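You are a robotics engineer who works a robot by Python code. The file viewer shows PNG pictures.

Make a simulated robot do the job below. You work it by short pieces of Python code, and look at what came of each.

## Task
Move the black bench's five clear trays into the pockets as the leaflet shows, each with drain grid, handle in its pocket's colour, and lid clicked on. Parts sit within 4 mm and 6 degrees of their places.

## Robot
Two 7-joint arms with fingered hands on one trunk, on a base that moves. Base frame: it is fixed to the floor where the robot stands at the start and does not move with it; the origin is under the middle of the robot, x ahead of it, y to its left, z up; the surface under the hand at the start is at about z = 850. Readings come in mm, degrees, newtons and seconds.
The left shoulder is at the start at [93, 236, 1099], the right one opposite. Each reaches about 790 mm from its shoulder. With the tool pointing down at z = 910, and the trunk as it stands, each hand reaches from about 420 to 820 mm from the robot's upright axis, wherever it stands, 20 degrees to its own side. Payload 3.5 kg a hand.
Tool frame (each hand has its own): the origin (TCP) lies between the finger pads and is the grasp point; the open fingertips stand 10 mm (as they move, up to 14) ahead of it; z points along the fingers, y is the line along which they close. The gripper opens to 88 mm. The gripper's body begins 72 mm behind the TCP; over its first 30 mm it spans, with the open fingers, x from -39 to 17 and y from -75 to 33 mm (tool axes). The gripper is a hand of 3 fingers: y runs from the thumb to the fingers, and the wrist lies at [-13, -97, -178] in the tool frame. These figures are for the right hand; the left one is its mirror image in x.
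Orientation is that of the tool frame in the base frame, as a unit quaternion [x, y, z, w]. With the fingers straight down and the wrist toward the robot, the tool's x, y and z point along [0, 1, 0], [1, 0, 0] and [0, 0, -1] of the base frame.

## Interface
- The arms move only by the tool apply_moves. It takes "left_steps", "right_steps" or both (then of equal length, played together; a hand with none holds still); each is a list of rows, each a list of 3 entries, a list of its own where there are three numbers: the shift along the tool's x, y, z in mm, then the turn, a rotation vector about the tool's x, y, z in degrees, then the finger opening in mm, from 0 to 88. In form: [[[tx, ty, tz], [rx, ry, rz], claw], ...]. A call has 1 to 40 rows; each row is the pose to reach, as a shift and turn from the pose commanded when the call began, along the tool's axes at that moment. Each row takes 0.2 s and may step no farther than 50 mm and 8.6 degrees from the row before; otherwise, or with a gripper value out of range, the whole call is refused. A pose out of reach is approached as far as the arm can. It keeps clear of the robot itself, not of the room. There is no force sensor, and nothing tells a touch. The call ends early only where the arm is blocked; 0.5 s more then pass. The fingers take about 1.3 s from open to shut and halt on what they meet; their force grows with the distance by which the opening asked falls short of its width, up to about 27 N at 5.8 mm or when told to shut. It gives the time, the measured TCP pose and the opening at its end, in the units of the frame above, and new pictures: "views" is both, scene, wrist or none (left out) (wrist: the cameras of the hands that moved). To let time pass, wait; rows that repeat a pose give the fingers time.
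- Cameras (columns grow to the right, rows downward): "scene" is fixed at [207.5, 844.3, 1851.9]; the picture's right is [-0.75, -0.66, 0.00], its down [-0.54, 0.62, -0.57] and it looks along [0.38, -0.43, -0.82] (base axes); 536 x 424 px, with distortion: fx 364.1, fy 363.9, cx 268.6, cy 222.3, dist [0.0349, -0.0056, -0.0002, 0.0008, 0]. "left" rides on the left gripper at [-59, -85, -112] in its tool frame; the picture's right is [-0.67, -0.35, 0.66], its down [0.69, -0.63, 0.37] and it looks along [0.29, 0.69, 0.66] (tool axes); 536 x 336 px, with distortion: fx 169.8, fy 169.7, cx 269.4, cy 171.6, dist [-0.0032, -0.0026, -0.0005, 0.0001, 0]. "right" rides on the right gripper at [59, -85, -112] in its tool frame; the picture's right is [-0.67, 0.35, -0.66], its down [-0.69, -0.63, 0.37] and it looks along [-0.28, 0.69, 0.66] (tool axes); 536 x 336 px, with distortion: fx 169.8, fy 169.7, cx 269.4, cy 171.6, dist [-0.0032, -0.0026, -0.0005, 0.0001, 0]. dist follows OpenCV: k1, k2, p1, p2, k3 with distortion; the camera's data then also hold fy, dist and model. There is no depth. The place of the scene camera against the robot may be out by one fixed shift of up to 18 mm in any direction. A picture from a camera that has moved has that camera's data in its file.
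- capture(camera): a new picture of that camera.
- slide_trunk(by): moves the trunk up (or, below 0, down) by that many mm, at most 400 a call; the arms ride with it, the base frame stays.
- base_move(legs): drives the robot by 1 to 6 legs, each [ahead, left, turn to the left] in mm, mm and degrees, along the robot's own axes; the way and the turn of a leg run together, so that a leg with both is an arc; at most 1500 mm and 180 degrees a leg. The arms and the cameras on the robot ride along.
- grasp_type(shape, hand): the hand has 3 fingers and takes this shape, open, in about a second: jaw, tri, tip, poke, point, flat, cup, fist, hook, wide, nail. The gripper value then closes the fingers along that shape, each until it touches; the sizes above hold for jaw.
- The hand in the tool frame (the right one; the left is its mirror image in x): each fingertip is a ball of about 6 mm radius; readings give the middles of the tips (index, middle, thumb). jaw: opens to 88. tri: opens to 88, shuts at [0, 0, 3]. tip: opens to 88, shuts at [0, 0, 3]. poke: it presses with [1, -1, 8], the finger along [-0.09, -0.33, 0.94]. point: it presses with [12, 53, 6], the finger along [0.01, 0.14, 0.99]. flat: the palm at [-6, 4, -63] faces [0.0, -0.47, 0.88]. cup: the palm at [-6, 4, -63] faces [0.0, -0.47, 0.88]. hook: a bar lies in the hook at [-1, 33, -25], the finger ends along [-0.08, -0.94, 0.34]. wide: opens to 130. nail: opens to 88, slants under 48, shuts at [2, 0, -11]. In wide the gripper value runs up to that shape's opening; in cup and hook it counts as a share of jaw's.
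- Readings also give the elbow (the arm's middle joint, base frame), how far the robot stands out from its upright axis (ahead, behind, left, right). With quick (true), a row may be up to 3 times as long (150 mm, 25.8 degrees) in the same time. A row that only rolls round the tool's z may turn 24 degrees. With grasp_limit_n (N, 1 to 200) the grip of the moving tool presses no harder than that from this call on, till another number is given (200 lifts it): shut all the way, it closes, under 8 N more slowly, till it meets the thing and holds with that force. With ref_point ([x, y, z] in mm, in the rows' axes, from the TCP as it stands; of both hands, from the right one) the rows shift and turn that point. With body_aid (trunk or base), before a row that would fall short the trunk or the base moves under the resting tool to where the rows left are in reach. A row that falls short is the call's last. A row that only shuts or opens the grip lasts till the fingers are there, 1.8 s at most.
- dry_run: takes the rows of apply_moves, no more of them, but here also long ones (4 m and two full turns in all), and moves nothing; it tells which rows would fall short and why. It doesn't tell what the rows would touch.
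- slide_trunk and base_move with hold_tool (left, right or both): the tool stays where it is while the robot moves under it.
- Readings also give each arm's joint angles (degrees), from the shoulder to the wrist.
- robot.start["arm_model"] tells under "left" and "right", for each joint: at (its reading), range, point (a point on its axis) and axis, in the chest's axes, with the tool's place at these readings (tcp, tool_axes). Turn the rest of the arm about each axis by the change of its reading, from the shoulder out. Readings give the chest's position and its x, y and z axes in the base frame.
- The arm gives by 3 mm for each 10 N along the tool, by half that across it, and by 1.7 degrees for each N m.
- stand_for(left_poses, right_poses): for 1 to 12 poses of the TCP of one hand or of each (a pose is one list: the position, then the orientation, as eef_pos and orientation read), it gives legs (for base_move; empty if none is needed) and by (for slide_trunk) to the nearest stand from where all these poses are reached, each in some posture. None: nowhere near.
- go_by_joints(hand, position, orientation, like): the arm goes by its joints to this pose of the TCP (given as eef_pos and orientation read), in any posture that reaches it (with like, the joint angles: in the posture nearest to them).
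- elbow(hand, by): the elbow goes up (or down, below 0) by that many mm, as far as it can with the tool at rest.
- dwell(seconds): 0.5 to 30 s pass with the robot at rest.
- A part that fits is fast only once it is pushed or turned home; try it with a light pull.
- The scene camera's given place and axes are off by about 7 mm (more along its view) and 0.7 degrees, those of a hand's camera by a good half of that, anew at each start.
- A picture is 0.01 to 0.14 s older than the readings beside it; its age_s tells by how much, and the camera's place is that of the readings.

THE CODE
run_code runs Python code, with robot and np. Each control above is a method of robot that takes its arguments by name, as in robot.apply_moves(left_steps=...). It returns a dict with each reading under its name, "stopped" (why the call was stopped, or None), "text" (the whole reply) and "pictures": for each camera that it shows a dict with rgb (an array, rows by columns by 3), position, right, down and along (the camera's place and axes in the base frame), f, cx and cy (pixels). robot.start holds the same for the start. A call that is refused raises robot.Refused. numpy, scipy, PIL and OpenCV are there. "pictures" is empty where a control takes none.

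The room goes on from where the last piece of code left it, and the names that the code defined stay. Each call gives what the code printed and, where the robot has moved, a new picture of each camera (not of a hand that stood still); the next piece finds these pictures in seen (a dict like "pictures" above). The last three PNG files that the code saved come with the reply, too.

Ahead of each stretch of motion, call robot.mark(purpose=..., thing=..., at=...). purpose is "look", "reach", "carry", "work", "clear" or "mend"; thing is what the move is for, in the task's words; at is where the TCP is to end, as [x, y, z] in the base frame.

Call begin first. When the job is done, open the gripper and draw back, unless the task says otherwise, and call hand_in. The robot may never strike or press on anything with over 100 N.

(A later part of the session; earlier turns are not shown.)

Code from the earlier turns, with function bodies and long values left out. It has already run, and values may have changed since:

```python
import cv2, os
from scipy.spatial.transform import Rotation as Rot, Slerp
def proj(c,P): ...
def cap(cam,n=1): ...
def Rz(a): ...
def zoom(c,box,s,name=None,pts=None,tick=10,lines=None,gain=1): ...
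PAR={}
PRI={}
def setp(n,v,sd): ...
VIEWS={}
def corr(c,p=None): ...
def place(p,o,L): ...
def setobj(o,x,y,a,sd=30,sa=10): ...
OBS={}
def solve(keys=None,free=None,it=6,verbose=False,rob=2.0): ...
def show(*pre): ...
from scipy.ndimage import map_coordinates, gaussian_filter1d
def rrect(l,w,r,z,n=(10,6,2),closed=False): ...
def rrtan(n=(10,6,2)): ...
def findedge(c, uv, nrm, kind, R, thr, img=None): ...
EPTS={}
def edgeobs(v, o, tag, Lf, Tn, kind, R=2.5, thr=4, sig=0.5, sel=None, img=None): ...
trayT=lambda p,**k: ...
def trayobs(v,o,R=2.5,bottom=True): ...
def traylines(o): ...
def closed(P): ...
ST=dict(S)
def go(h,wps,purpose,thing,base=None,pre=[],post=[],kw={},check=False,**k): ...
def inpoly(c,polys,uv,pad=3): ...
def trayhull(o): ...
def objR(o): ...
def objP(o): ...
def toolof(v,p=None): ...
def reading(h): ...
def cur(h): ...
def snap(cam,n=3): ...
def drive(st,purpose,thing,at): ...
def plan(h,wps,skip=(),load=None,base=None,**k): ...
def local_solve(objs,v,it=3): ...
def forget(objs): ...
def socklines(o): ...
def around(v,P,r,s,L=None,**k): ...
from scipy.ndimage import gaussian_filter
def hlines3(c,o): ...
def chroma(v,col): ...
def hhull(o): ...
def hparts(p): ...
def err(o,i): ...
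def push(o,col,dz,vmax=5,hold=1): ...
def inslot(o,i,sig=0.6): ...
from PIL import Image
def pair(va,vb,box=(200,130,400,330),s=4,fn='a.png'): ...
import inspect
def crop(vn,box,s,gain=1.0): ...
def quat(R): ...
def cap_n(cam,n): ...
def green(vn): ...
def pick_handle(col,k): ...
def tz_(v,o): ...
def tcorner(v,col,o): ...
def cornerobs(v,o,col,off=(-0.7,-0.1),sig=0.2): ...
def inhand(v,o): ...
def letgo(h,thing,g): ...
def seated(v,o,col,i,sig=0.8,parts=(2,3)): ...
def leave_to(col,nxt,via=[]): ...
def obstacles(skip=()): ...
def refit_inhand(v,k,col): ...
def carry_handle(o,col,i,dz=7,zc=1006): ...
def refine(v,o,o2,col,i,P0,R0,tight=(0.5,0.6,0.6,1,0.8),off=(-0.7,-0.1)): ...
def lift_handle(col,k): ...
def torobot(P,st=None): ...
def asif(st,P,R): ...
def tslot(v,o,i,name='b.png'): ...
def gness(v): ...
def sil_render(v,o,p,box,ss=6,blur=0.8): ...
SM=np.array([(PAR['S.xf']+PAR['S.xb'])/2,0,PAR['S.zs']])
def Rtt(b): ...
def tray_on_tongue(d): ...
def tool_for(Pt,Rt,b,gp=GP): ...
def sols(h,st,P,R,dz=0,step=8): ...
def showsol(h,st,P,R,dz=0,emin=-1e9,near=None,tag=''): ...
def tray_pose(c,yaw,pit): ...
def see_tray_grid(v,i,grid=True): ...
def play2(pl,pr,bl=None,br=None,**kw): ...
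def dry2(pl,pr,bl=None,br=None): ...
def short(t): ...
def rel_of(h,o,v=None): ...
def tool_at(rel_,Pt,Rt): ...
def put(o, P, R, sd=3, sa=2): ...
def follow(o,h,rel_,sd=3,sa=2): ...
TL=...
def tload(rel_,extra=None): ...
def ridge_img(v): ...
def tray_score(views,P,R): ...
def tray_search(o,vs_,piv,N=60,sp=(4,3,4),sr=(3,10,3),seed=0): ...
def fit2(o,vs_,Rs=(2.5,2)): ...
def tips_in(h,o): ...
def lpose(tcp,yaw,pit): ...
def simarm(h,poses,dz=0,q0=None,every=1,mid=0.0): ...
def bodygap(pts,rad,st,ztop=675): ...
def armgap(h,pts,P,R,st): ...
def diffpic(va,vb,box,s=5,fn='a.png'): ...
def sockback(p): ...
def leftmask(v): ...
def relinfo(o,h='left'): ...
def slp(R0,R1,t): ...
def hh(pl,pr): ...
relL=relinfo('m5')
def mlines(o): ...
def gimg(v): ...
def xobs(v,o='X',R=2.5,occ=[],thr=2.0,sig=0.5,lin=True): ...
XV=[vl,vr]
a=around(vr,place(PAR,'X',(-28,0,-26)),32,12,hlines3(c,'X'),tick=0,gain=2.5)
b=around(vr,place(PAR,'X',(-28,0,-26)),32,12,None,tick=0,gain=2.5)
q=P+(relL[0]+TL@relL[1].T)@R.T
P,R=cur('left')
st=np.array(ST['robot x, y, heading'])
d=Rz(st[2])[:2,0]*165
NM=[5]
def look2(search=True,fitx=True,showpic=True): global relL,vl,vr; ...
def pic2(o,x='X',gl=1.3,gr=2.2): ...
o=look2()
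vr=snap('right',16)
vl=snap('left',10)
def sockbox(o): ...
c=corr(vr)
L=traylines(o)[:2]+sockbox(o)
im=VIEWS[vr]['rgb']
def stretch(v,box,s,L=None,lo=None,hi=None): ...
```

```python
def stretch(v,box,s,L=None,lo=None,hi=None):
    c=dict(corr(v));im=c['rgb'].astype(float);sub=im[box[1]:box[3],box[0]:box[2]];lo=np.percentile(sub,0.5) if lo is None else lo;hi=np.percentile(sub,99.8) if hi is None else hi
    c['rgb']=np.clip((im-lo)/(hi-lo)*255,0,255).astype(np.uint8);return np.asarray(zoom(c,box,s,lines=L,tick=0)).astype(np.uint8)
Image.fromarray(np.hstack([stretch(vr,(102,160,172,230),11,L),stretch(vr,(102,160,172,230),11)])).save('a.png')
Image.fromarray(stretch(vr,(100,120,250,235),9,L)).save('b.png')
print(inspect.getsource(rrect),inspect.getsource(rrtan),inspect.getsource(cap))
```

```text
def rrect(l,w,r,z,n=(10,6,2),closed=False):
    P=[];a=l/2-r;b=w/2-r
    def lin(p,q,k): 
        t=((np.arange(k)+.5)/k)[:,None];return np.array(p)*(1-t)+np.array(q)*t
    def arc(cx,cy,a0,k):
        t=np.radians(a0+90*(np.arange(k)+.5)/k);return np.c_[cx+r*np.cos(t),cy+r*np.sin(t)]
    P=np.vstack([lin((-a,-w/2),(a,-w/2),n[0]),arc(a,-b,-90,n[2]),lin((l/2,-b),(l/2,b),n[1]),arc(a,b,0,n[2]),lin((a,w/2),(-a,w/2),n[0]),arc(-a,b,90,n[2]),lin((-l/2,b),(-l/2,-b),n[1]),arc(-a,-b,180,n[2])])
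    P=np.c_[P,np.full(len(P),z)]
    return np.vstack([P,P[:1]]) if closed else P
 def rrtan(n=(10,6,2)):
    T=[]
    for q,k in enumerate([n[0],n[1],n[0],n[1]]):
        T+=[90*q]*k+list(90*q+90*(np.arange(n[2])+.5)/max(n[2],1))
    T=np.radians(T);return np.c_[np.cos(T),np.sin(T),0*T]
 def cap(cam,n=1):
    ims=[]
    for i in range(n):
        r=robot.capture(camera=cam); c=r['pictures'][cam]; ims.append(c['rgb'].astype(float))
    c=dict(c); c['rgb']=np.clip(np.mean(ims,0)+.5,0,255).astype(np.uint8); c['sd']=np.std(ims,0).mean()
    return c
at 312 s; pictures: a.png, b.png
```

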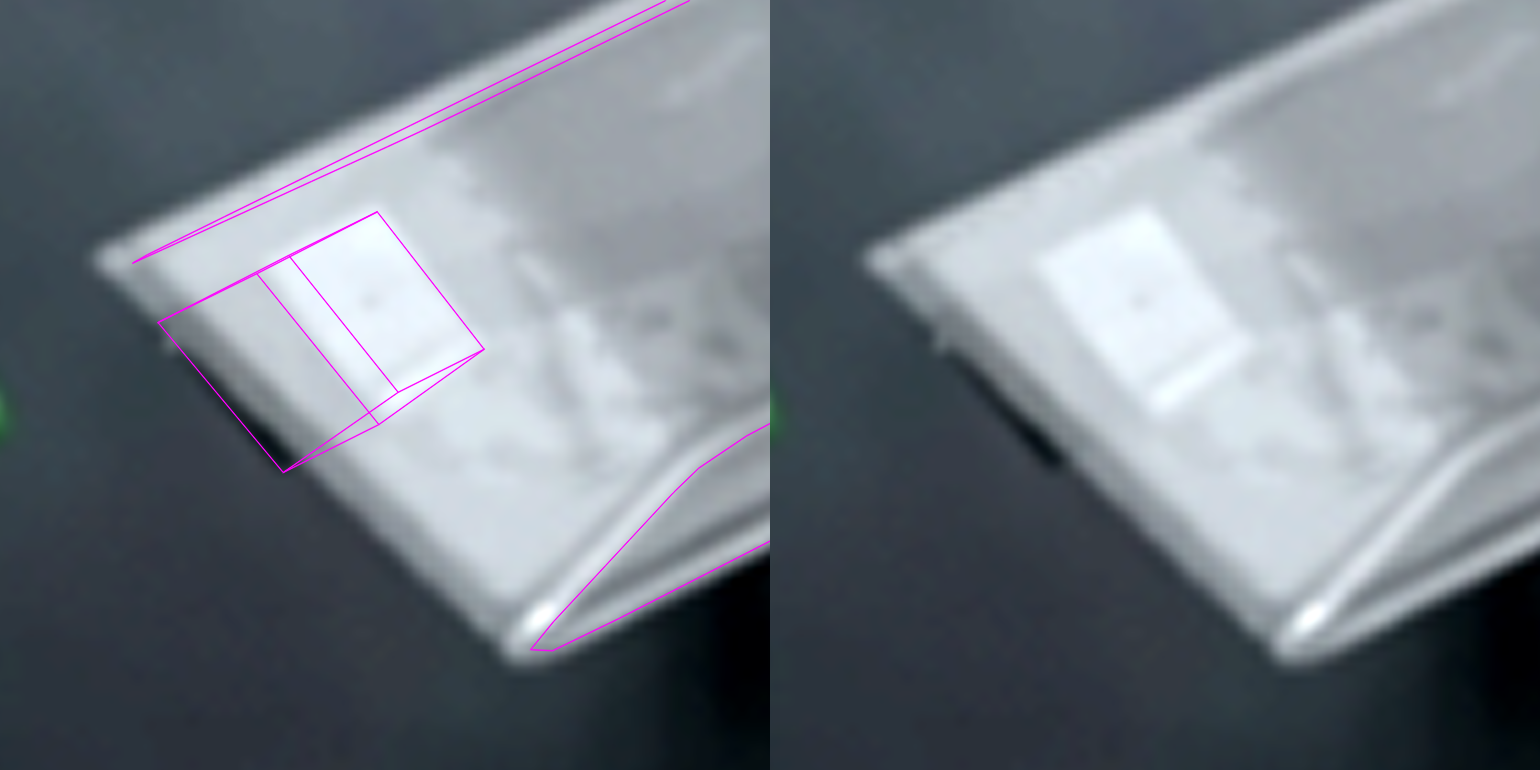

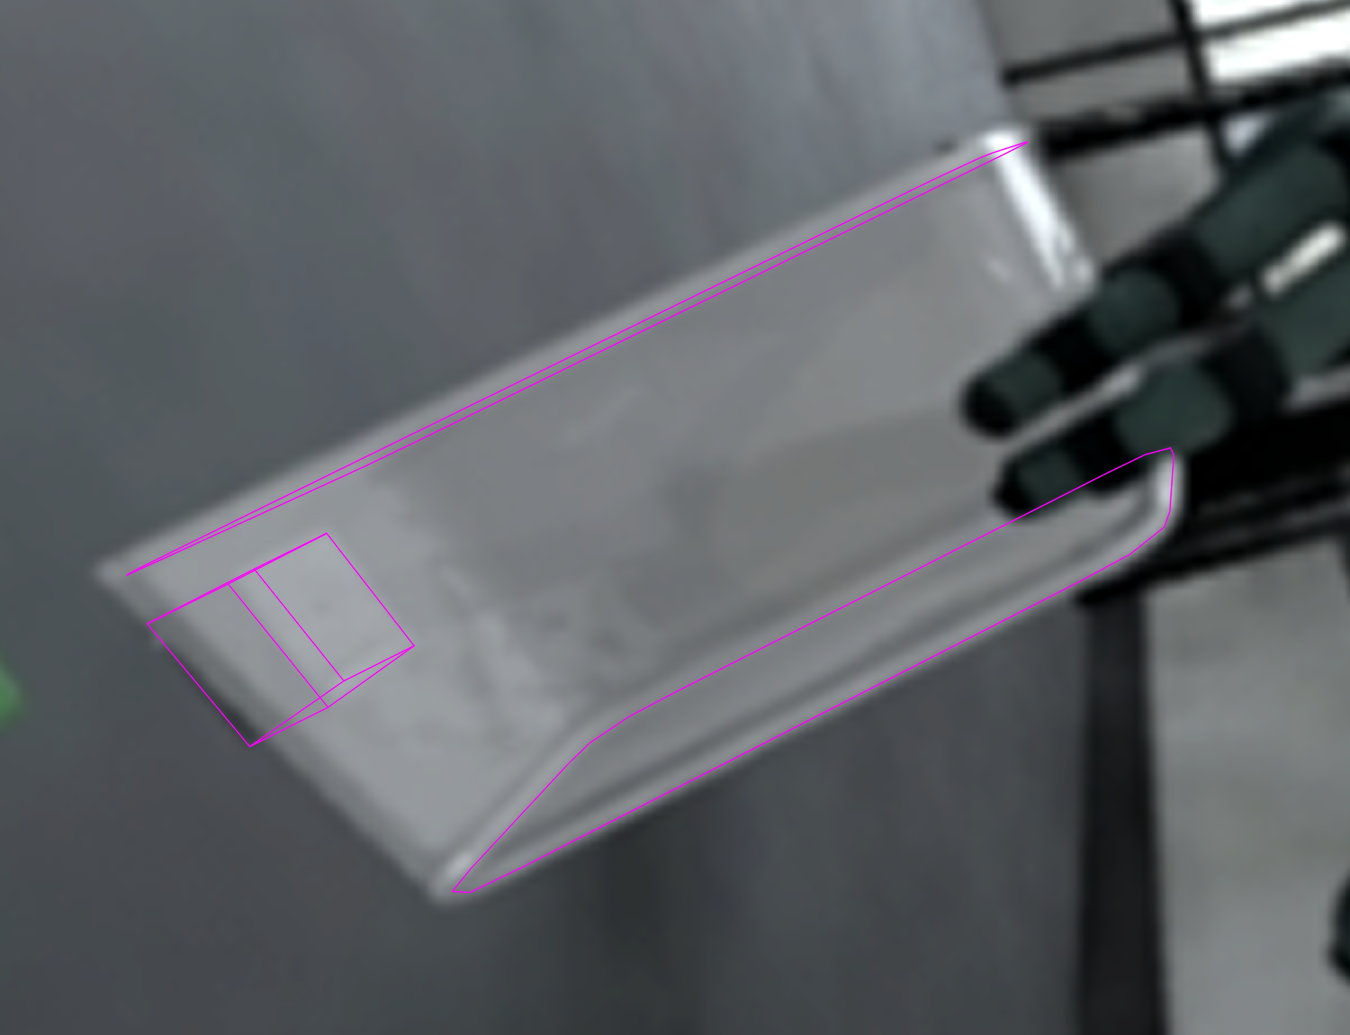

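```python
ND=(2,2,12)
def trayD(p): return np.vstack([rrect(p['T.lt'],p['T.wt'],p['T.rt'],p['T.H'],n=ND),rrect(p['T.lb'],p['T.wb'],p['T.rb'],1.0,n=ND)])
for n_,val in (('Z.a',1.5),('Z.b',1.0),('Z.c',0.5)): setp(n_,val,1.5)
def traysil(v,o,R=2.0,occ=[],sig=0.4):
    c=corr(v);D=trayD(PAR);nh=len(D)//2;U=proj(c,place(PAR,o,D));h=cv2.convexHull(np.float32(U),returnPoints=False,clockwise=True).ravel();ctr=U.mean(0)
    A=[];B=[];T=[];K=[]
    for a,b in zip(h,np.roll(h,-1)):
        l=np.linalg.norm(U[b]-U[a])
        if l<6: continue
        k=0 if (a<nh and b<nh) else 2 if (a>=nh and b>=nh) else 1
        if k==1 and D[a,0]>0: continue
        for t in np.arange(2.5,l-2.4,2.5)/l:
            if (D[a]*(1-t)+D[b]*t)[0]<35: A.append(a);B.append(b);T.append(t);K.append(k)
    A,B,K=map(np.array,(A,B,K));T=np.array(T)[:,None];Lp=D[A]*(1-T)+D[B]*T
    uv=proj(c,place(PAR,o,Lp));t=U[B]-U[A];t/=np.linalg.norm(t,axis=1,keepdims=True);n=np.c_[-t[:,1],t[:,0]];n*=np.sign(((uv-ctr)*n).sum(1))[:,None]
    Pw=place(PAR,o,Lp);J=np.stack([proj(c,Pw+e)-uv for e in np.eye(3)],2);sc=np.linalg.norm(np.einsum('ni,nij->nj',n,J),axis=1)
    dz=lambda p:np.array([p['Z.a'],p['Z.b'],p['Z.c']])[K]*sc
    u0=uv+n*dz(PAR)[:,None];off,ok=findedge(VIEWS[v],u0,n,'down',R,3.0)
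    hull=[place(PAR,o,[[PAR['S.xo'],y,z] for y in (-15.5,15.5) for z in (35,62)]+[[-74,y,z] for y in (-15.5,15.5) for z in (35,62)])]
    sk=np.float32(proj(c,hull[0]));sk=cv2.convexHull(sk);ok&=np.array([cv2.pointPolygonTest(sk,(float(a),float(b)),True)<-1.0 for a,b in u0])
    if occ: ok&=~inpoly(c,occ,u0,2)
    q=(u0+off[:,None]*n)[ok];EPTS[(v,o,'tsil')]=q
    OBS[(v,o,'tsil')]=lambda p:(((proj(corr(v,p),place(p,o,Lp[ok]))-q)*n[ok]).sum(1)+dz(p)[ok])/sig
    return np.bincount(K[ok],minlength=3)
def sliver(v,o):
    Lf=lambda p:np.array([[p['S.xo'],-p['S.wo']/2,z] for z in np.linspace(38.5,50,7)])
    c=corr(v);Tn=np.array([[0,0,1.]]*7);P=place(PAR,o,Lf(PAR));u=proj(c,P);t=proj(c,place(PAR,o,Lf(PAR)+Tn))-u;n=np.c_[-t[:,1],t[:,0]]
    if n[0]@(proj(c,place(PAR,o,Lf(PAR)-[1,0,0]))-u)[0]<0: Tn=-Tn
    edgeobs(v,o,'sliver',Lf,Tn,'up',1.5,thr=1.0,sig=0.4);return OBS[(v,o,'sliver')](PAR)*0.4
forget([o]);XV+=[vl,vr]
def joint(o,x='X',free=(),Rs=(2.5,2,1.5),sl=False,allx=True):
    for R_ in Rs:
        trayobs(vl,o,min(R_,2));n_=traysil(vr,o,R_,occ=hhull(x))
        xobs(vl,x,R=R_,occ=[trayhull(o)]);xobs(vr,x,R=R_,occ=[trayhull(o),np.vstack(sockbox(o))])
        if sl: s_=sliver(vr,o)
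        vs_=XV if allx else [vl,vr]
        solve(keys=[k for k in OBS if k[0] in vs_ and (len(k)==2 or k[1] in (o,x))],free=lambda n:n.split('.')[0] in [o,x]+list(vs_)+list(free),it=3)
    show(o+'.',x+'.',vl+'.',vr+'.',*[f+'.' for f in free]);print(n_,{k[2]+k[0]:(len(OBS[k](PAR)),round(float(np.median(np.abs(OBS[k](PAR)))),2)) for k in OBS if k[0] in (vl,vr) and len(k)==3})
    return gap(o,x)
def gap(o,x='X'):
    Rt=objR(o);d=Rt.T@(place(PAR,x,[0,0,-26])-place(PAR,o,SM));rv=np.degrees(Rot.from_matrix(Rt.T@objR(x)).as_rotvec())
    print('tongue foot rel. slot mouth (tray axes)',d.round(2),'turn',rv.round(1));return d,rv
joint(o,free=('Z',),sl=True);print(sliver(vr,o).round(2));relL=relinfo(o)
c=corr(vr);Image.fromarray(stretch(vr,(40,150,180,250),10,traylines(o)[:2]+sockbox(o)+hlines3(c,'X'))).save('a.png')
```

```text
m6. x=402.99(0.53) y=480.83(0.51) a=-12.02(0.34) z=195.64(0.46) rx=2.90(0.46) ry=-102.76(0.12)
X. x=352.35(0.61) y=495.62(0.58) a=-15.22(0.55) z=51.04(0.54) rx=-0.27(0.41) ry=-99.39(0.25)
l143. t0=0.33(0.52) r0=-0.02(0.13) t1=-0.20(0.54) r1=-0.02(0.11) t2=0.35(0.47) r2=0.01(0.13)
r142. t0=0.53(0.54) r0=0.07(0.12) t1=0.16(0.54) r1=-0.01(0.10) t2=-0.05(0.52) r2=0.01(0.11)
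Z. a=1.92(0.56) b=1.40(0.27) c=1.60(0.56)
[26 11 22] {'topl143': (38, 0.15), 'botl143': (28, 0.07), 'tsilr142': (59, 0.09), 'sill143': (12, 0.36), 'silr142': (90, 0.53), 'sliverr142': (7, 0.57)}
tongue foot rel. slot mouth (tray axes) [-49.58  -0.51  -4.01] turn [-4.9  3.3  2.7]
[ 0.22  0.18  0.06 -0.08 -0.26 -0.34 -0.37]
rel [26.8 -3.  54.7] [0.3 7.9 3.1] slot [-37.6  -8.  133.6]
at 312 s; pictures: a.png
```

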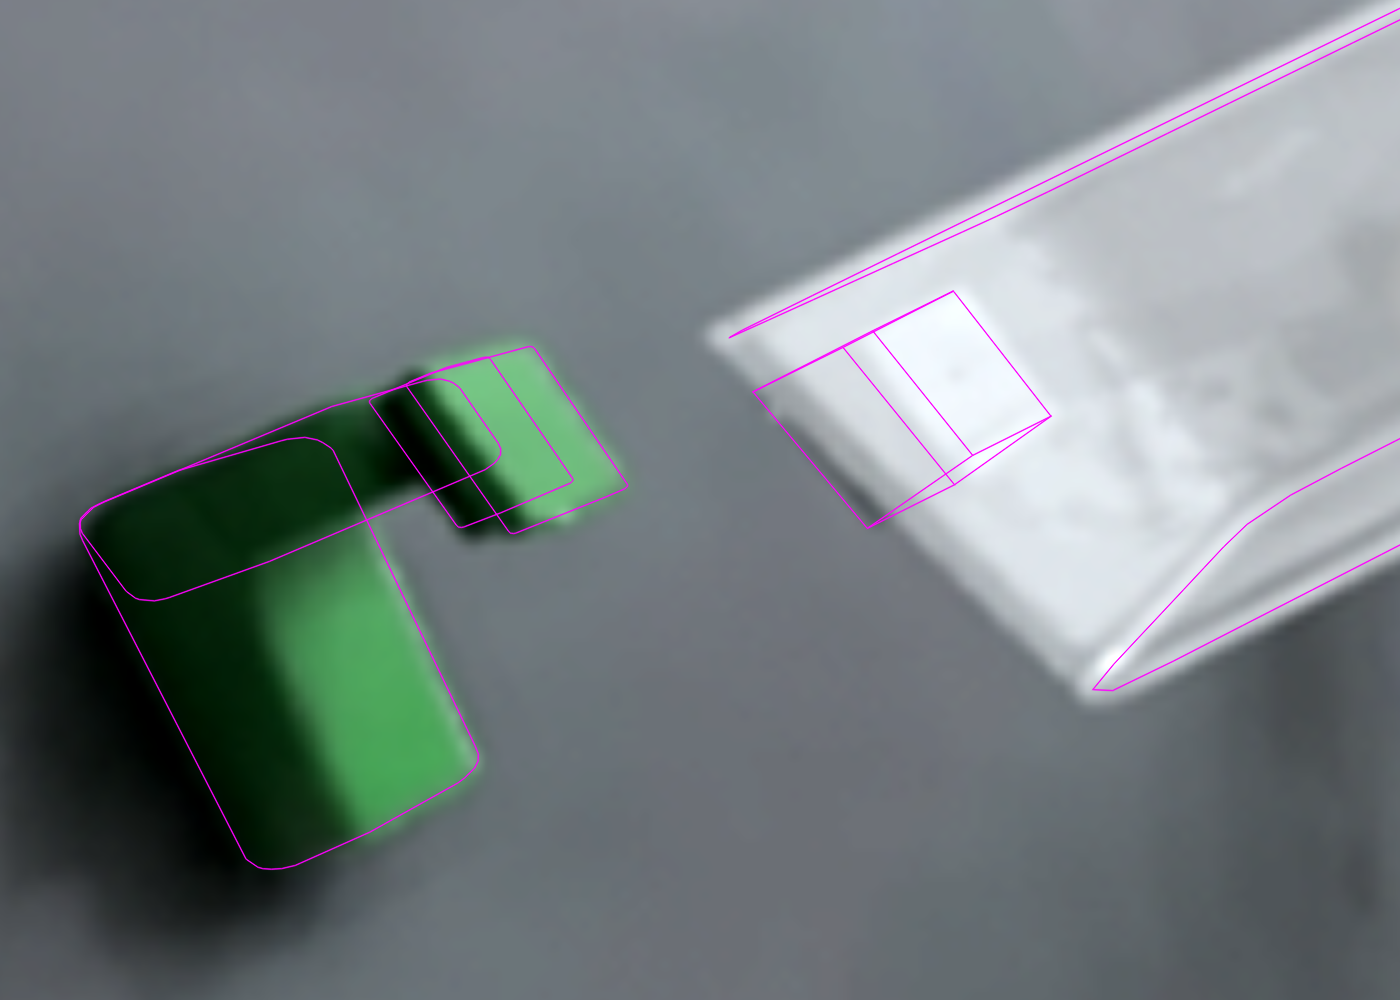

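```python
def aim(d,up=0,side=0,x='X'):
    R=objR(x);Pt=place(PAR,x,[up,side,-26+d])-R@SM;return tool_at(relL,Pt,R)
wps=[(*aim(-15,26),60),(*aim(-13,0),60)]
ps=plan('left',wps,vmax=14,wmax=2.5,ease=2)
for P,R,g in ps:
    Pt,Rt=P+R@relL[0],R@relL[1];print((Rt.T@(place(PAR,'X',[0,0,-26])-Pt)-SM).round(1))
go('left',wps,'mend','green handle',vmax=14,wmax=2.5,ease=2,check=True);print(ST['left_elbow'],ST['left_fingertips'])
o=look2();XV+=[vl,vr];joint(o);relL=relinfo(o)
def pic3(o,x='X'):
    ctr=place(PAR,x,(0,0,-28));out=[]
    for v,r,s in ((vl,36,10),(vr,40,9)):
        c=corr(v);u=proj(c,ctr).astype(int);box=(u[0]-r,u[1]-r,u[0]+r,u[1]+r);L=traylines(o)[:2]+sockbox(o)+socklines(o)+hlines3(c,x)
        out.append(np.vstack([stretch(v,box,s,L),stretch(v,box,s)]))
    Image.fromarray(np.hstack(out)).save('a.png')
pic3(o)
```

```text
7 rows every row is in reach [('bench', (np.float64(363.9), 0, 16)), ('F0', (np.float64(398.8), 0, 16)), ('rack', (np.float64(403.1), 0, 16))]
[-47.5  -0.2  -2.5]
[-41.4   0.4   2. ]
[-33.5   0.5   8.4]
[-25.4   0.1  14.1]
[-13.  -0.  14.]
[-3.2 -0.  13.2]
[ 0. -0. 13.]
left pos [398.3 484.1 195.8] yaw -105.2 z-axis [ 0.179 -0.108 -0.978] gap 76.4 q [30, 16, -6, 54, 86, -64, -110] stopped None t 313.8
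[199.3, 639.8, 567.4] [[-4.5, 47.6, 2.5], [8.8, 43.3, 5.2], [-0.7, -45.3, 1.6]]
[(572, [-3.3, -0.9, -0.6, 0.0, -0.7, 0.0]), (571, [-3.5, -0.8, -0.7, 0.1, -0.7, 0.2]), (571, [-2.8, -0.9, -0.6, 0.1, -0.5, -0.3])]
left [[54.0, -48.1, 32.7], [51.4, -43.8, 19.4], [49.7, 44.8, 29.9]]
rel [27.3 -3.2 54.5] [0.3 8.5 3.3] slot [-36.2  -8.4 134.1]
m7. x=434.25(0.67) y=474.14(0.68) a=-15.24(0.34) z=147.24(0.74) rx=0.02(0.47) ry=-99.95(0.16)
m7. x=434.33(0.39) y=473.47(0.42) a=-14.89(0.31) z=147.06(0.44) rx=-0.30(0.44) ry=-99.91(0.12)
X. x=352.60(0.45) y=495.55(0.44) a=-15.39(0.46) z=50.72(0.47) rx=-0.20(0.35) ry=-99.34(0.20)
l144. t0=-0.27(0.47) r0=0.02(0.12) t1=0.10(0.49) r1=0.07(0.11) t2=0.39(0.44) r2=0.13(0.12)
r145. t0=-0.15(0.52) r0=0.04(0.11) t1=0.16(0.52) r1=-0.01(0.09) t2=0.25(0.48) r2=0.11(0.10)
[28 11 23] {'topl144': (40, 0.18), 'botl144': (27, 0.15), 'tsilr145': (62, 0.14), 'sill144': (33, 0.28), 'silr145': (85, 0.53)}
tongue foot rel. slot mouth (tray axes) [ 0.77  0.12 12.6 ] turn [-0.4  0.6  0. ]
rel [27.4 -3.1 54.7] [0.3 8.5 3.2] slot [-36.   -8.2 134.3]
at 314 s; pictures: scene, left, a.png
```

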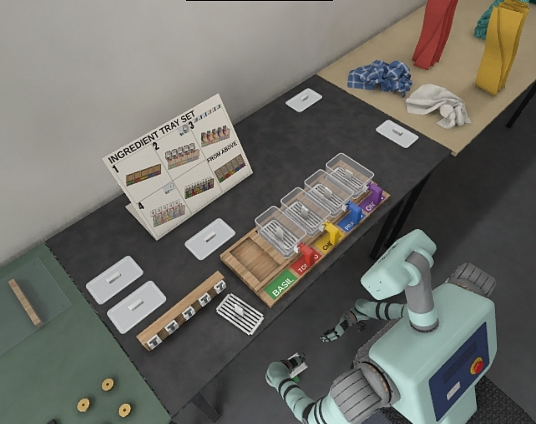

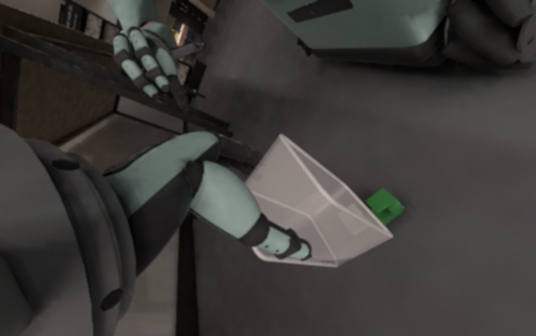

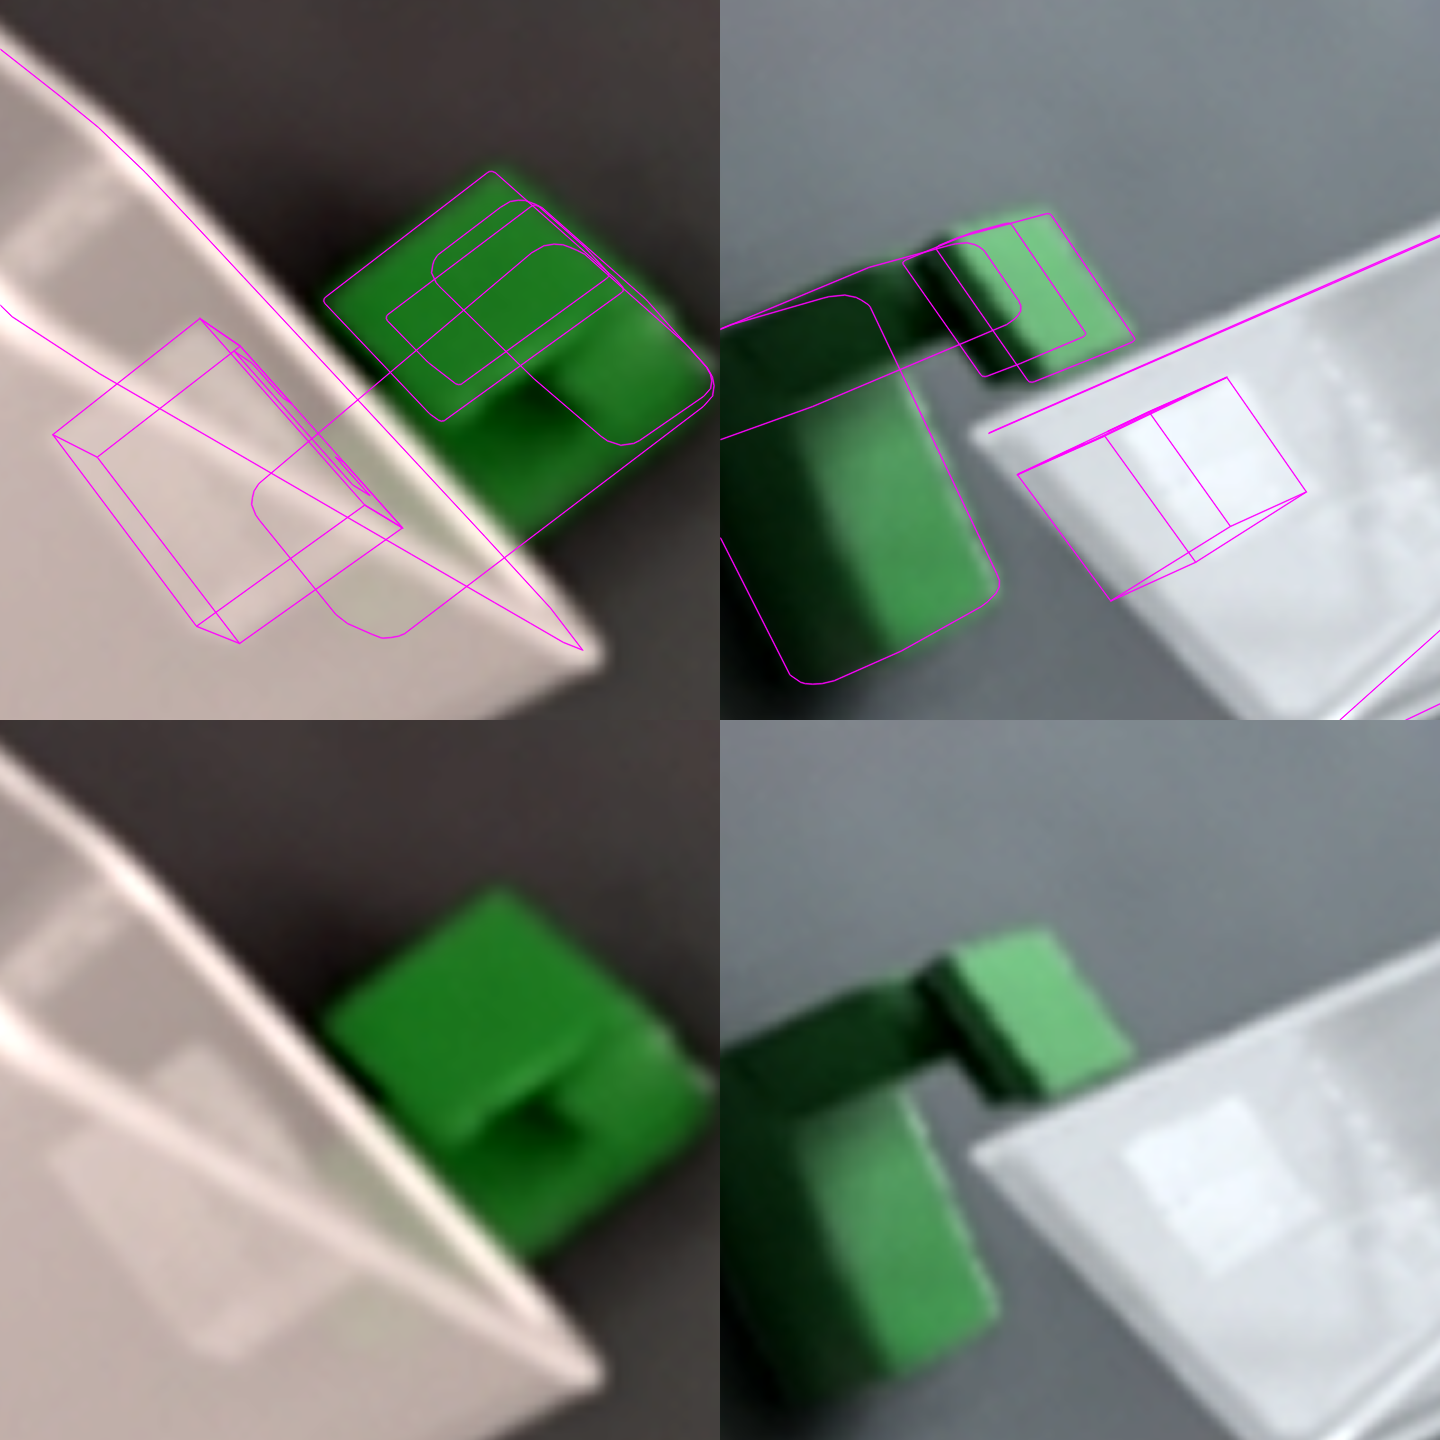

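```python
vr0=vr
wps=[(*aim(-5),60),(*aim(4),60)]
go('left',wps,'mend','green handle',vmax=3.5,wmax=1,ease=1.5,blend=0.3);print(ST['left_fingertips'])
o=look2(search=False)
def newX(n,src='X',sd=2,sa=2): put(n,objP(src),objR(src),sd,sa);PRI[n+'.z']=(PAR[n+'.z'],1.0)
newX('X2');joint(o,'X2',allx=False);relL=relinfo(o);print('handle moved',(objR('X').T@(place(PAR,'X2',[0,0,-13])-place(PAR,'X',[0,0,-13]))).round(2))
pic3(o,'X2');diffpic(vr0,vr,(40,165,150,250),8,'b.png')
```

```text
left pos [383.8 488.2 195.5] yaw -105.5 z-axis [ 0.169 -0.101 -0.98 ] gap 76.4 q [28, 16, -7, 56, 86, -64, -109] stopped None t 315.3
[[-4.5, 47.6, 2.5], [8.8, 43.3, 5.2], [-0.7, -45.3, 1.6]]
left [[54.0, -48.1, 32.9], [51.3, -43.9, 19.6], [49.7, 44.7, 30.0]]
rel [27.8 -3.2 54.4] [0.3 8.9 3.3] slot [-35.1  -8.4 134.3]
m8. x=420.06(0.67) y=477.81(0.69) a=-15.90(0.35) z=146.25(0.76) rx=0.45(0.48) ry=-99.84(0.16)
m8. x=420.30(0.50) y=477.55(0.53) a=-15.96(0.33) z=145.59(0.52) rx=0.53(0.46) ry=-99.89(0.13)
X2. x=350.82(0.63) y=496.73(0.65) a=-15.49(0.94) z=51.23(0.59) rx=-0.21(0.91) ry=-100.53(0.40)
l146. t0=0.11(0.51) r0=0.05(0.13) t1=0.19(0.52) r1=0.02(0.12) t2=0.02(0.49) r2=-0.06(0.13)
r147. t0=0.43(0.54) r0=0.02(0.12) t1=0.22(0.54) r1=-0.08(0.10) t2=0.25(0.50) r2=-0.04(0.12)
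[24 10 23] {'topl146': (37, 0.12), 'botl146': (27, 0.09), 'tsilr147': (57, 0.15), 'sill146': (12, 0.09), 'silr147': (70, 0.59)}
tongue foot rel. slot mouth (tray axes) [ 1.08 -0.69 -0.14] turn [ 0.  -0.6  0.4]
rel [27.9 -3.1 54.6] [0.3 8.9 3.3] slot [-35.1  -8.4 134.5]
handle moved [1.1  0.63 1.93]
at 315 s; pictures: scene, left, a.png, b.png
```

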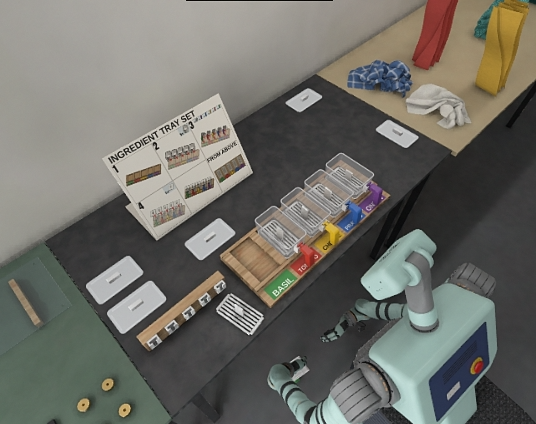

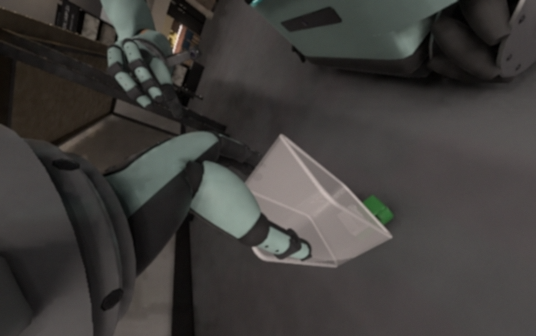

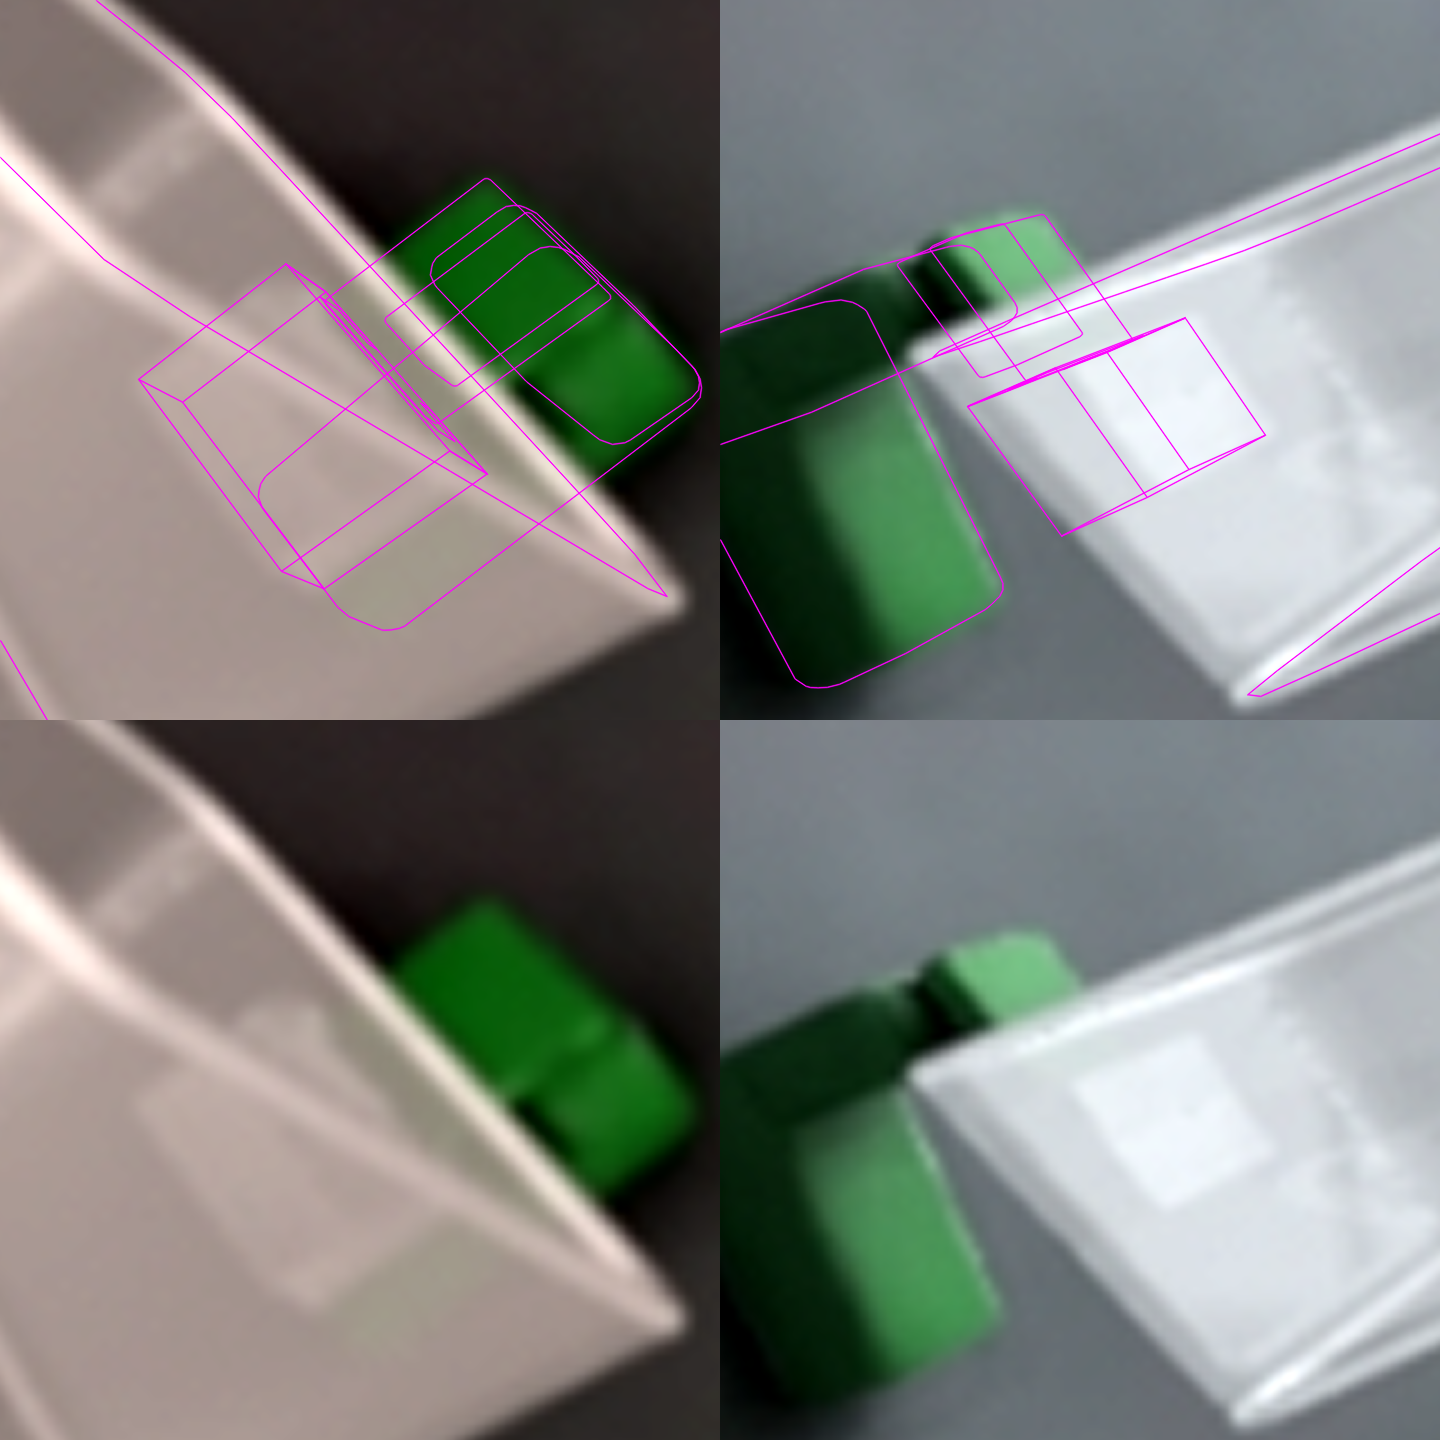

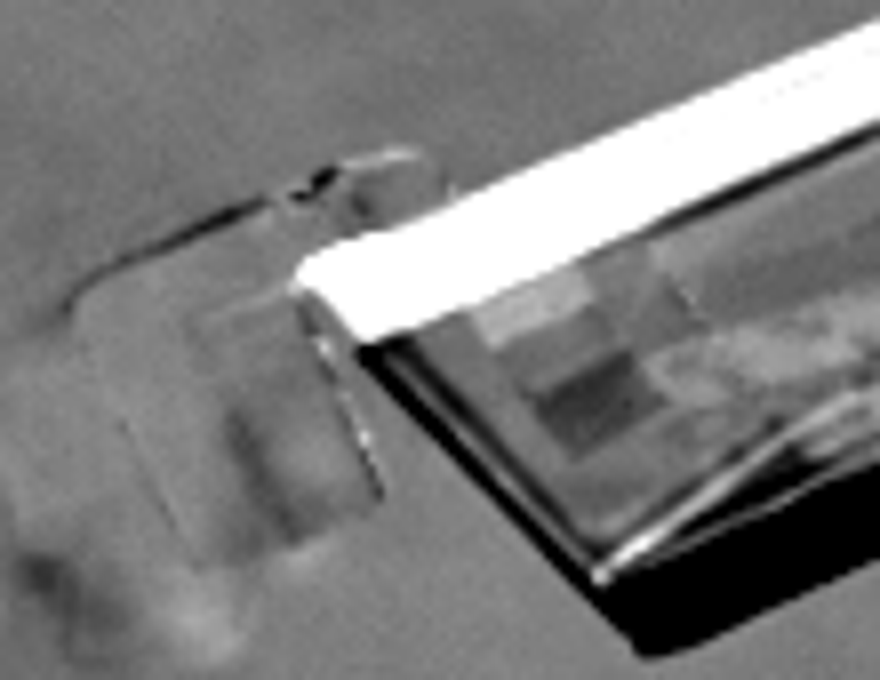

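```python
P0_,R0_=cur('left');Rt=objR(o)
def step(*ds,vmax=2.5):
    P0,R0=cur('left');Rt=R0@relL[1]
    go('left',[(P0+Rt@np.array(d,float),R0,60) for d in ds],'mend','green handle',vmax=vmax,ease=1,blend=0.2);print('moved',(Rt.T@(reading('left')[0]-P0)).round(1))
step((0.6,-0.3,-3),(1.3,-0.6,-2.5),(1.3,-0.6,4))
def again(n,src):
    global o,relL
    o=look2(search=False);newX(n,src);joint(o,n,allx=False);relL=relinfo(o);print('handle moved',(objR('X').T@(place(PAR,n,[0,0,-13])-place(PAR,'X',[0,0,-13]))).round(2))
    pic3(o,n);diffpic(vr0,vr,(40,165,150,250),8,'b.png')
again('X3','X')
```

```text
left pos [379.6 487.9 195.1] yaw -105.5 z-axis [ 0.169 -0.101 -0.98 ] gap 76.4 q [27, 16, -7, 57, 86, -63, -109] stopped None t 316.8
moved [ 1.9 -0.4  3.9]
left [[54.0, -48.1, 32.8], [51.4, -43.9, 19.5], [49.7, 44.7, 29.9]]
rel [27.6 -3.2 54.4] [0.3 8.7 3.3] slot [-35.5  -8.4 134.2]
m9. x=415.75(0.67) y=478.90(0.68) a=-15.97(0.35) z=147.59(0.75) rx=0.61(0.48) ry=-99.65(0.16)
m9. x=416.35(0.50) y=478.36(0.53) a=-16.12(0.34) z=146.04(0.52) rx=0.80(0.46) ry=-99.73(0.13)
X3. x=348.18(0.72) y=497.19(0.66) a=-13.73(1.06) z=53.06(0.60) rx=0.40(0.89) ry=-96.97(0.57)
l148. t0=0.60(0.51) r0=0.07(0.13) t1=0.39(0.52) r1=-0.05(0.12) t2=1.28(0.48) r2=-0.10(0.14)
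r149. t0=0.39(0.54) r0=-0.01(0.12) t1=0.16(0.54) r1=-0.06(0.10) t2=0.41(0.50) r2=0.00(0.12)
[23 10 23] {'topl148': (38, 0.13), 'botl148': (28, 0.1), 'tsilr149': (56, 0.16), 'sill148': (10, 0.14), 'silr149': (55, 0.42)}
tongue foot rel. slot mouth (tray axes) [ 0.43  0.05 -1.89] turn [ 2.1  2.8 -0.1]
rel [27.7 -3.  55. ] [0.3 8.7 3.3] slot [-35.4  -8.3 134.8]
handle moved [2.54 0.84 4.28]
at 317 s; pictures: scene, left, a.png, b.png
```

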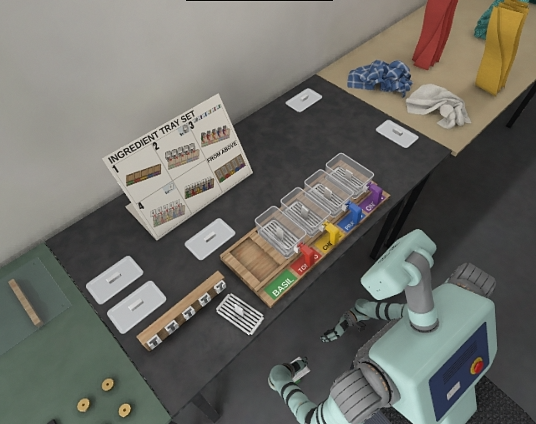

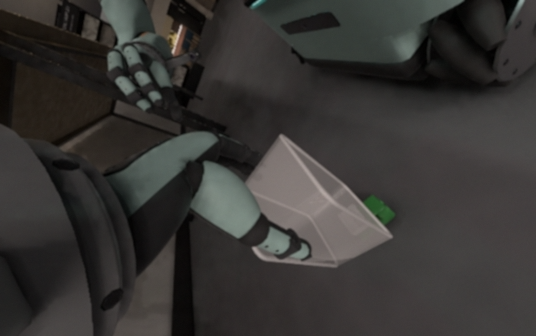

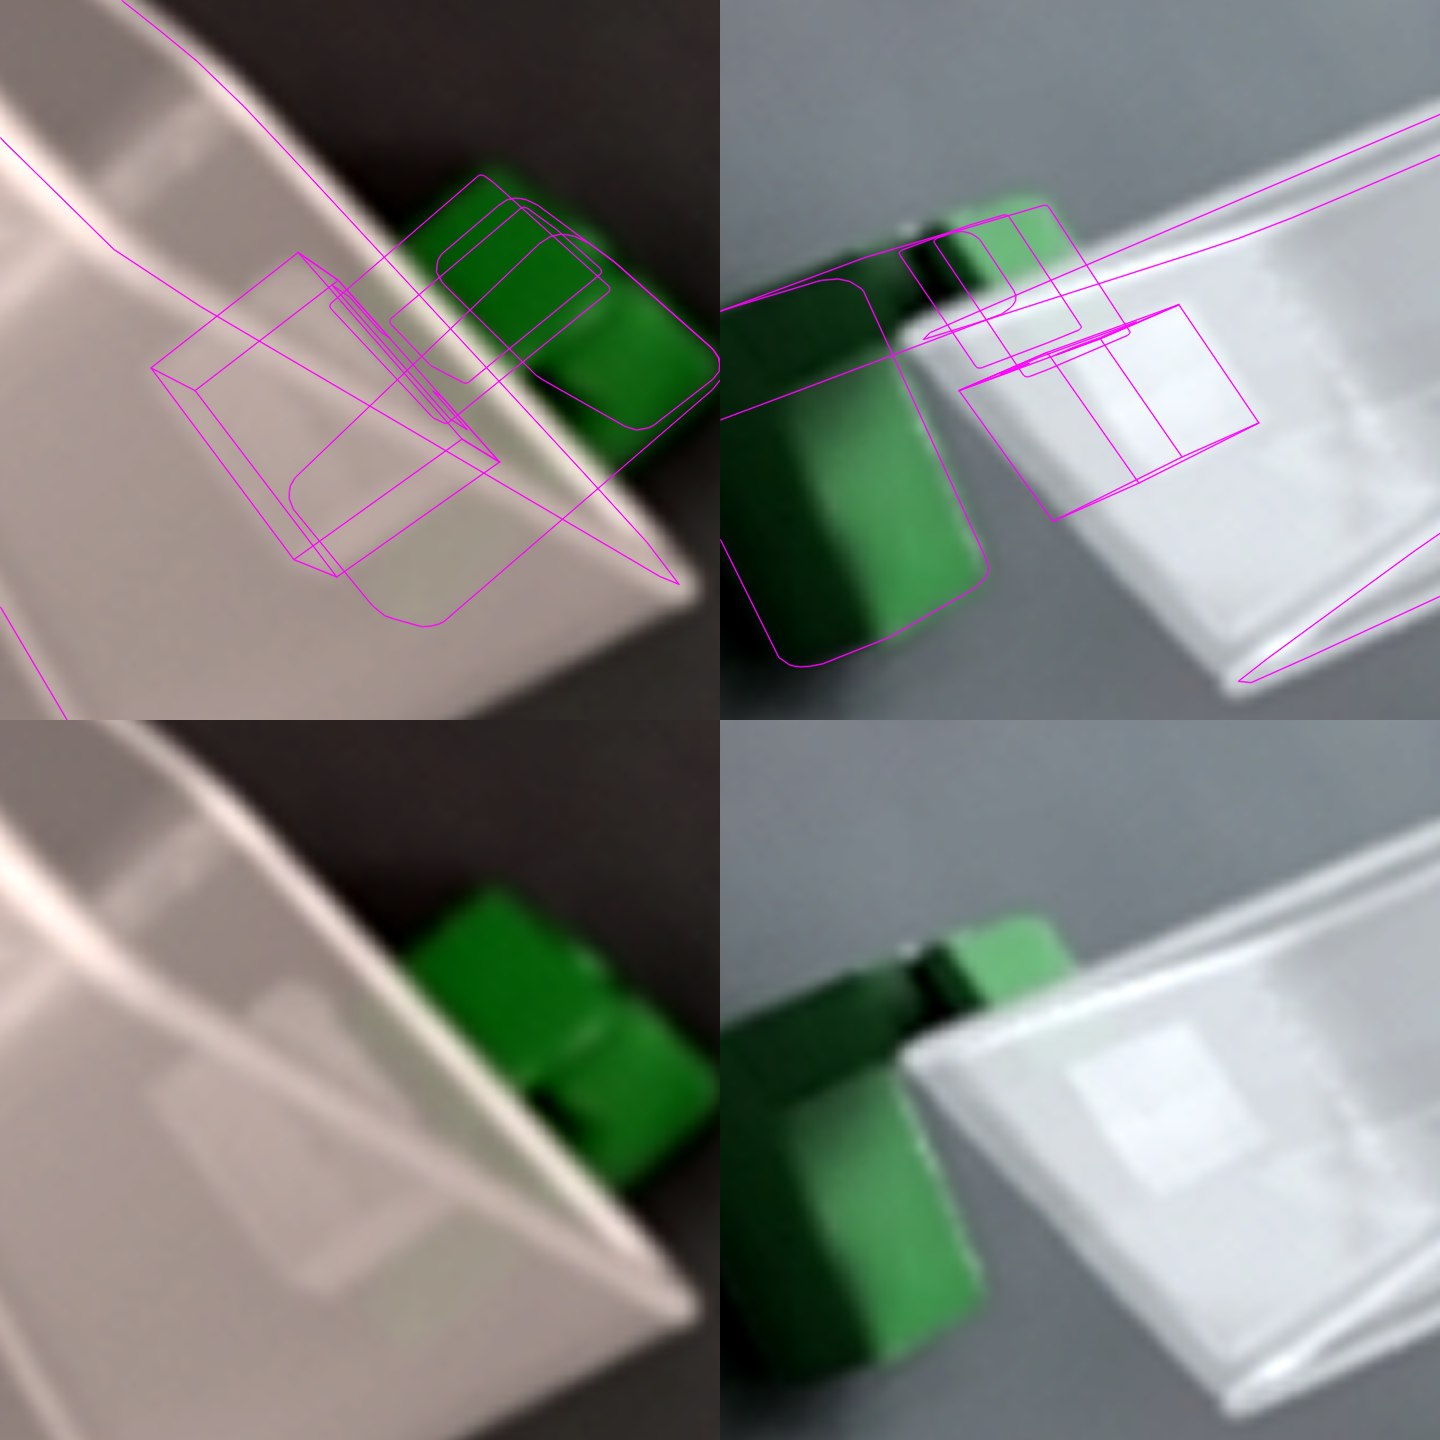

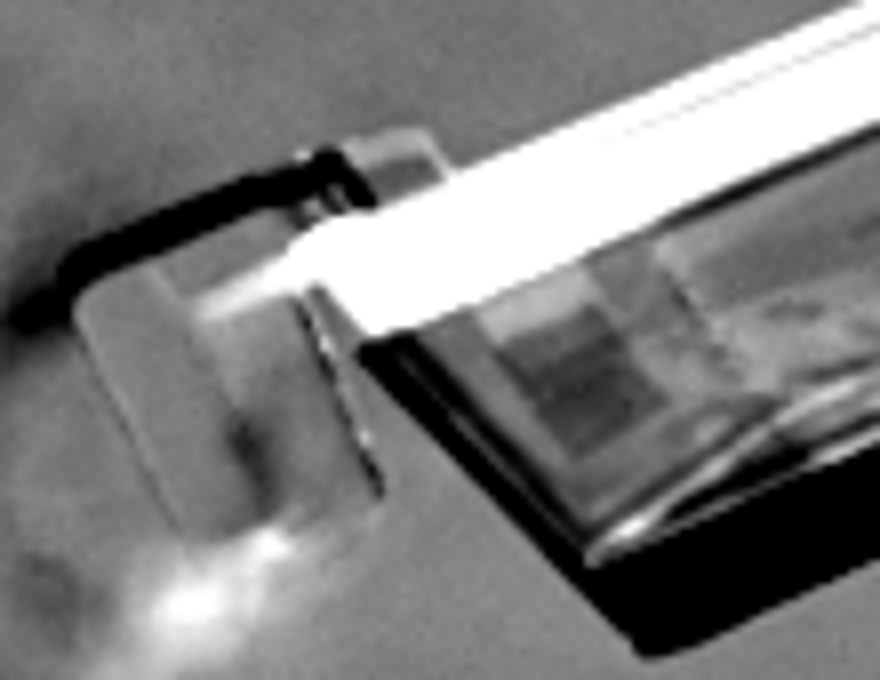

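```python
print([ (k,toolof(k)[0].round().tolist()) for k in VIEWS if k[0]=='r' and k[1:].isdigit() and 118<=int(k[1:])<=134])
def rect(v,o,z,x0,x1,y0,y1,s=24,gain=1.4,grid=True):
    xs=np.arange(x0,x1,1/s);ys=np.arange(y1,y0,-1/s);X,Y=np.meshgrid(xs,ys);P=place(PAR,o,np.stack([X,Y,np.full_like(X,z)],-1).reshape(-1,3));u=proj(corr(v),P)
    im=np.stack([map_coordinates(VIEWS[v]['rgb'][...,k].astype(float),[u[:,1],u[:,0]],order=3,mode='constant') for k in range(3)],-1).reshape(len(ys),len(xs),3)
    im=np.clip(im*gain,0,255).astype(np.uint8).copy()
    for x in range(int(np.ceil(x0)),int(x1)):
        if x%2==0: cv2.line(im,(int((x-x0)*s),0),(int((x-x0)*s),14 if x%10 else 40),(0,255,255),1)
        if x%4==0: cv2.putText(im,str(x),(int((x-x0)*s)-14,56),0,0.45,(0,255,255),1)
    for y in range(int(np.ceil(y0)),int(y1)):
        if y%2==0: cv2.line(im,(0,int((y1-y)*s)),(14 if y%10 else 40,int((y1-y)*s)),(0,255,255),1)
        if y%4==0: cv2.putText(im,str(y),(18,int((y1-y)*s)+4),0,0.45,(0,255,255),1)
    return im
v='r120';forget(['Q2']);PRI['Q2.z']=(871.15,0.2)
for R_ in (4,3,2):
    edgeobs(v,'Q2','top',trayT,rrtan(),'ridge',R_);local_solve(['Q2'],v)
show('Q2.')
Image.fromarray(np.hstack([rect(v,'Q2',61.4,-94,-68,-18,18,26),rect(v,'Q2',66.2,-94,-68,-18,18,26)])).save('a.png')
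v='r119';Image.fromarray(np.hstack([rect(v,'Q1',61.4,-94,-68,-18,18,26),rect('r117','Q4',61.4,-94,-68,-18,18,26,gain=2)])).save('b.png')
```

```text
[('r118', [580.0, 404.0, 1052.0]), ('r119', [595.0, 475.0, 959.0]), ('r120', [595.0, 475.0, 954.0]), ('r121', [594.0, 477.0, 928.0]), ('r123', [595.0, 477.0, 940.0]), ('r125', [533.0, 425.0, 1082.0]), ('r128', [532.0, 425.0, 1082.0]), ('r130', [532.0, 426.0, 1081.0]), ('r132', [535.0, 426.0, 1081.0]), ('r134', [508.0, 342.0, 1089.0])]
Q2. x=594.65(0.20) y=364.62(0.15) a=-5.05(0.15) z=871.18(0.20)
at 317 s; pictures: a.png, b.png
```

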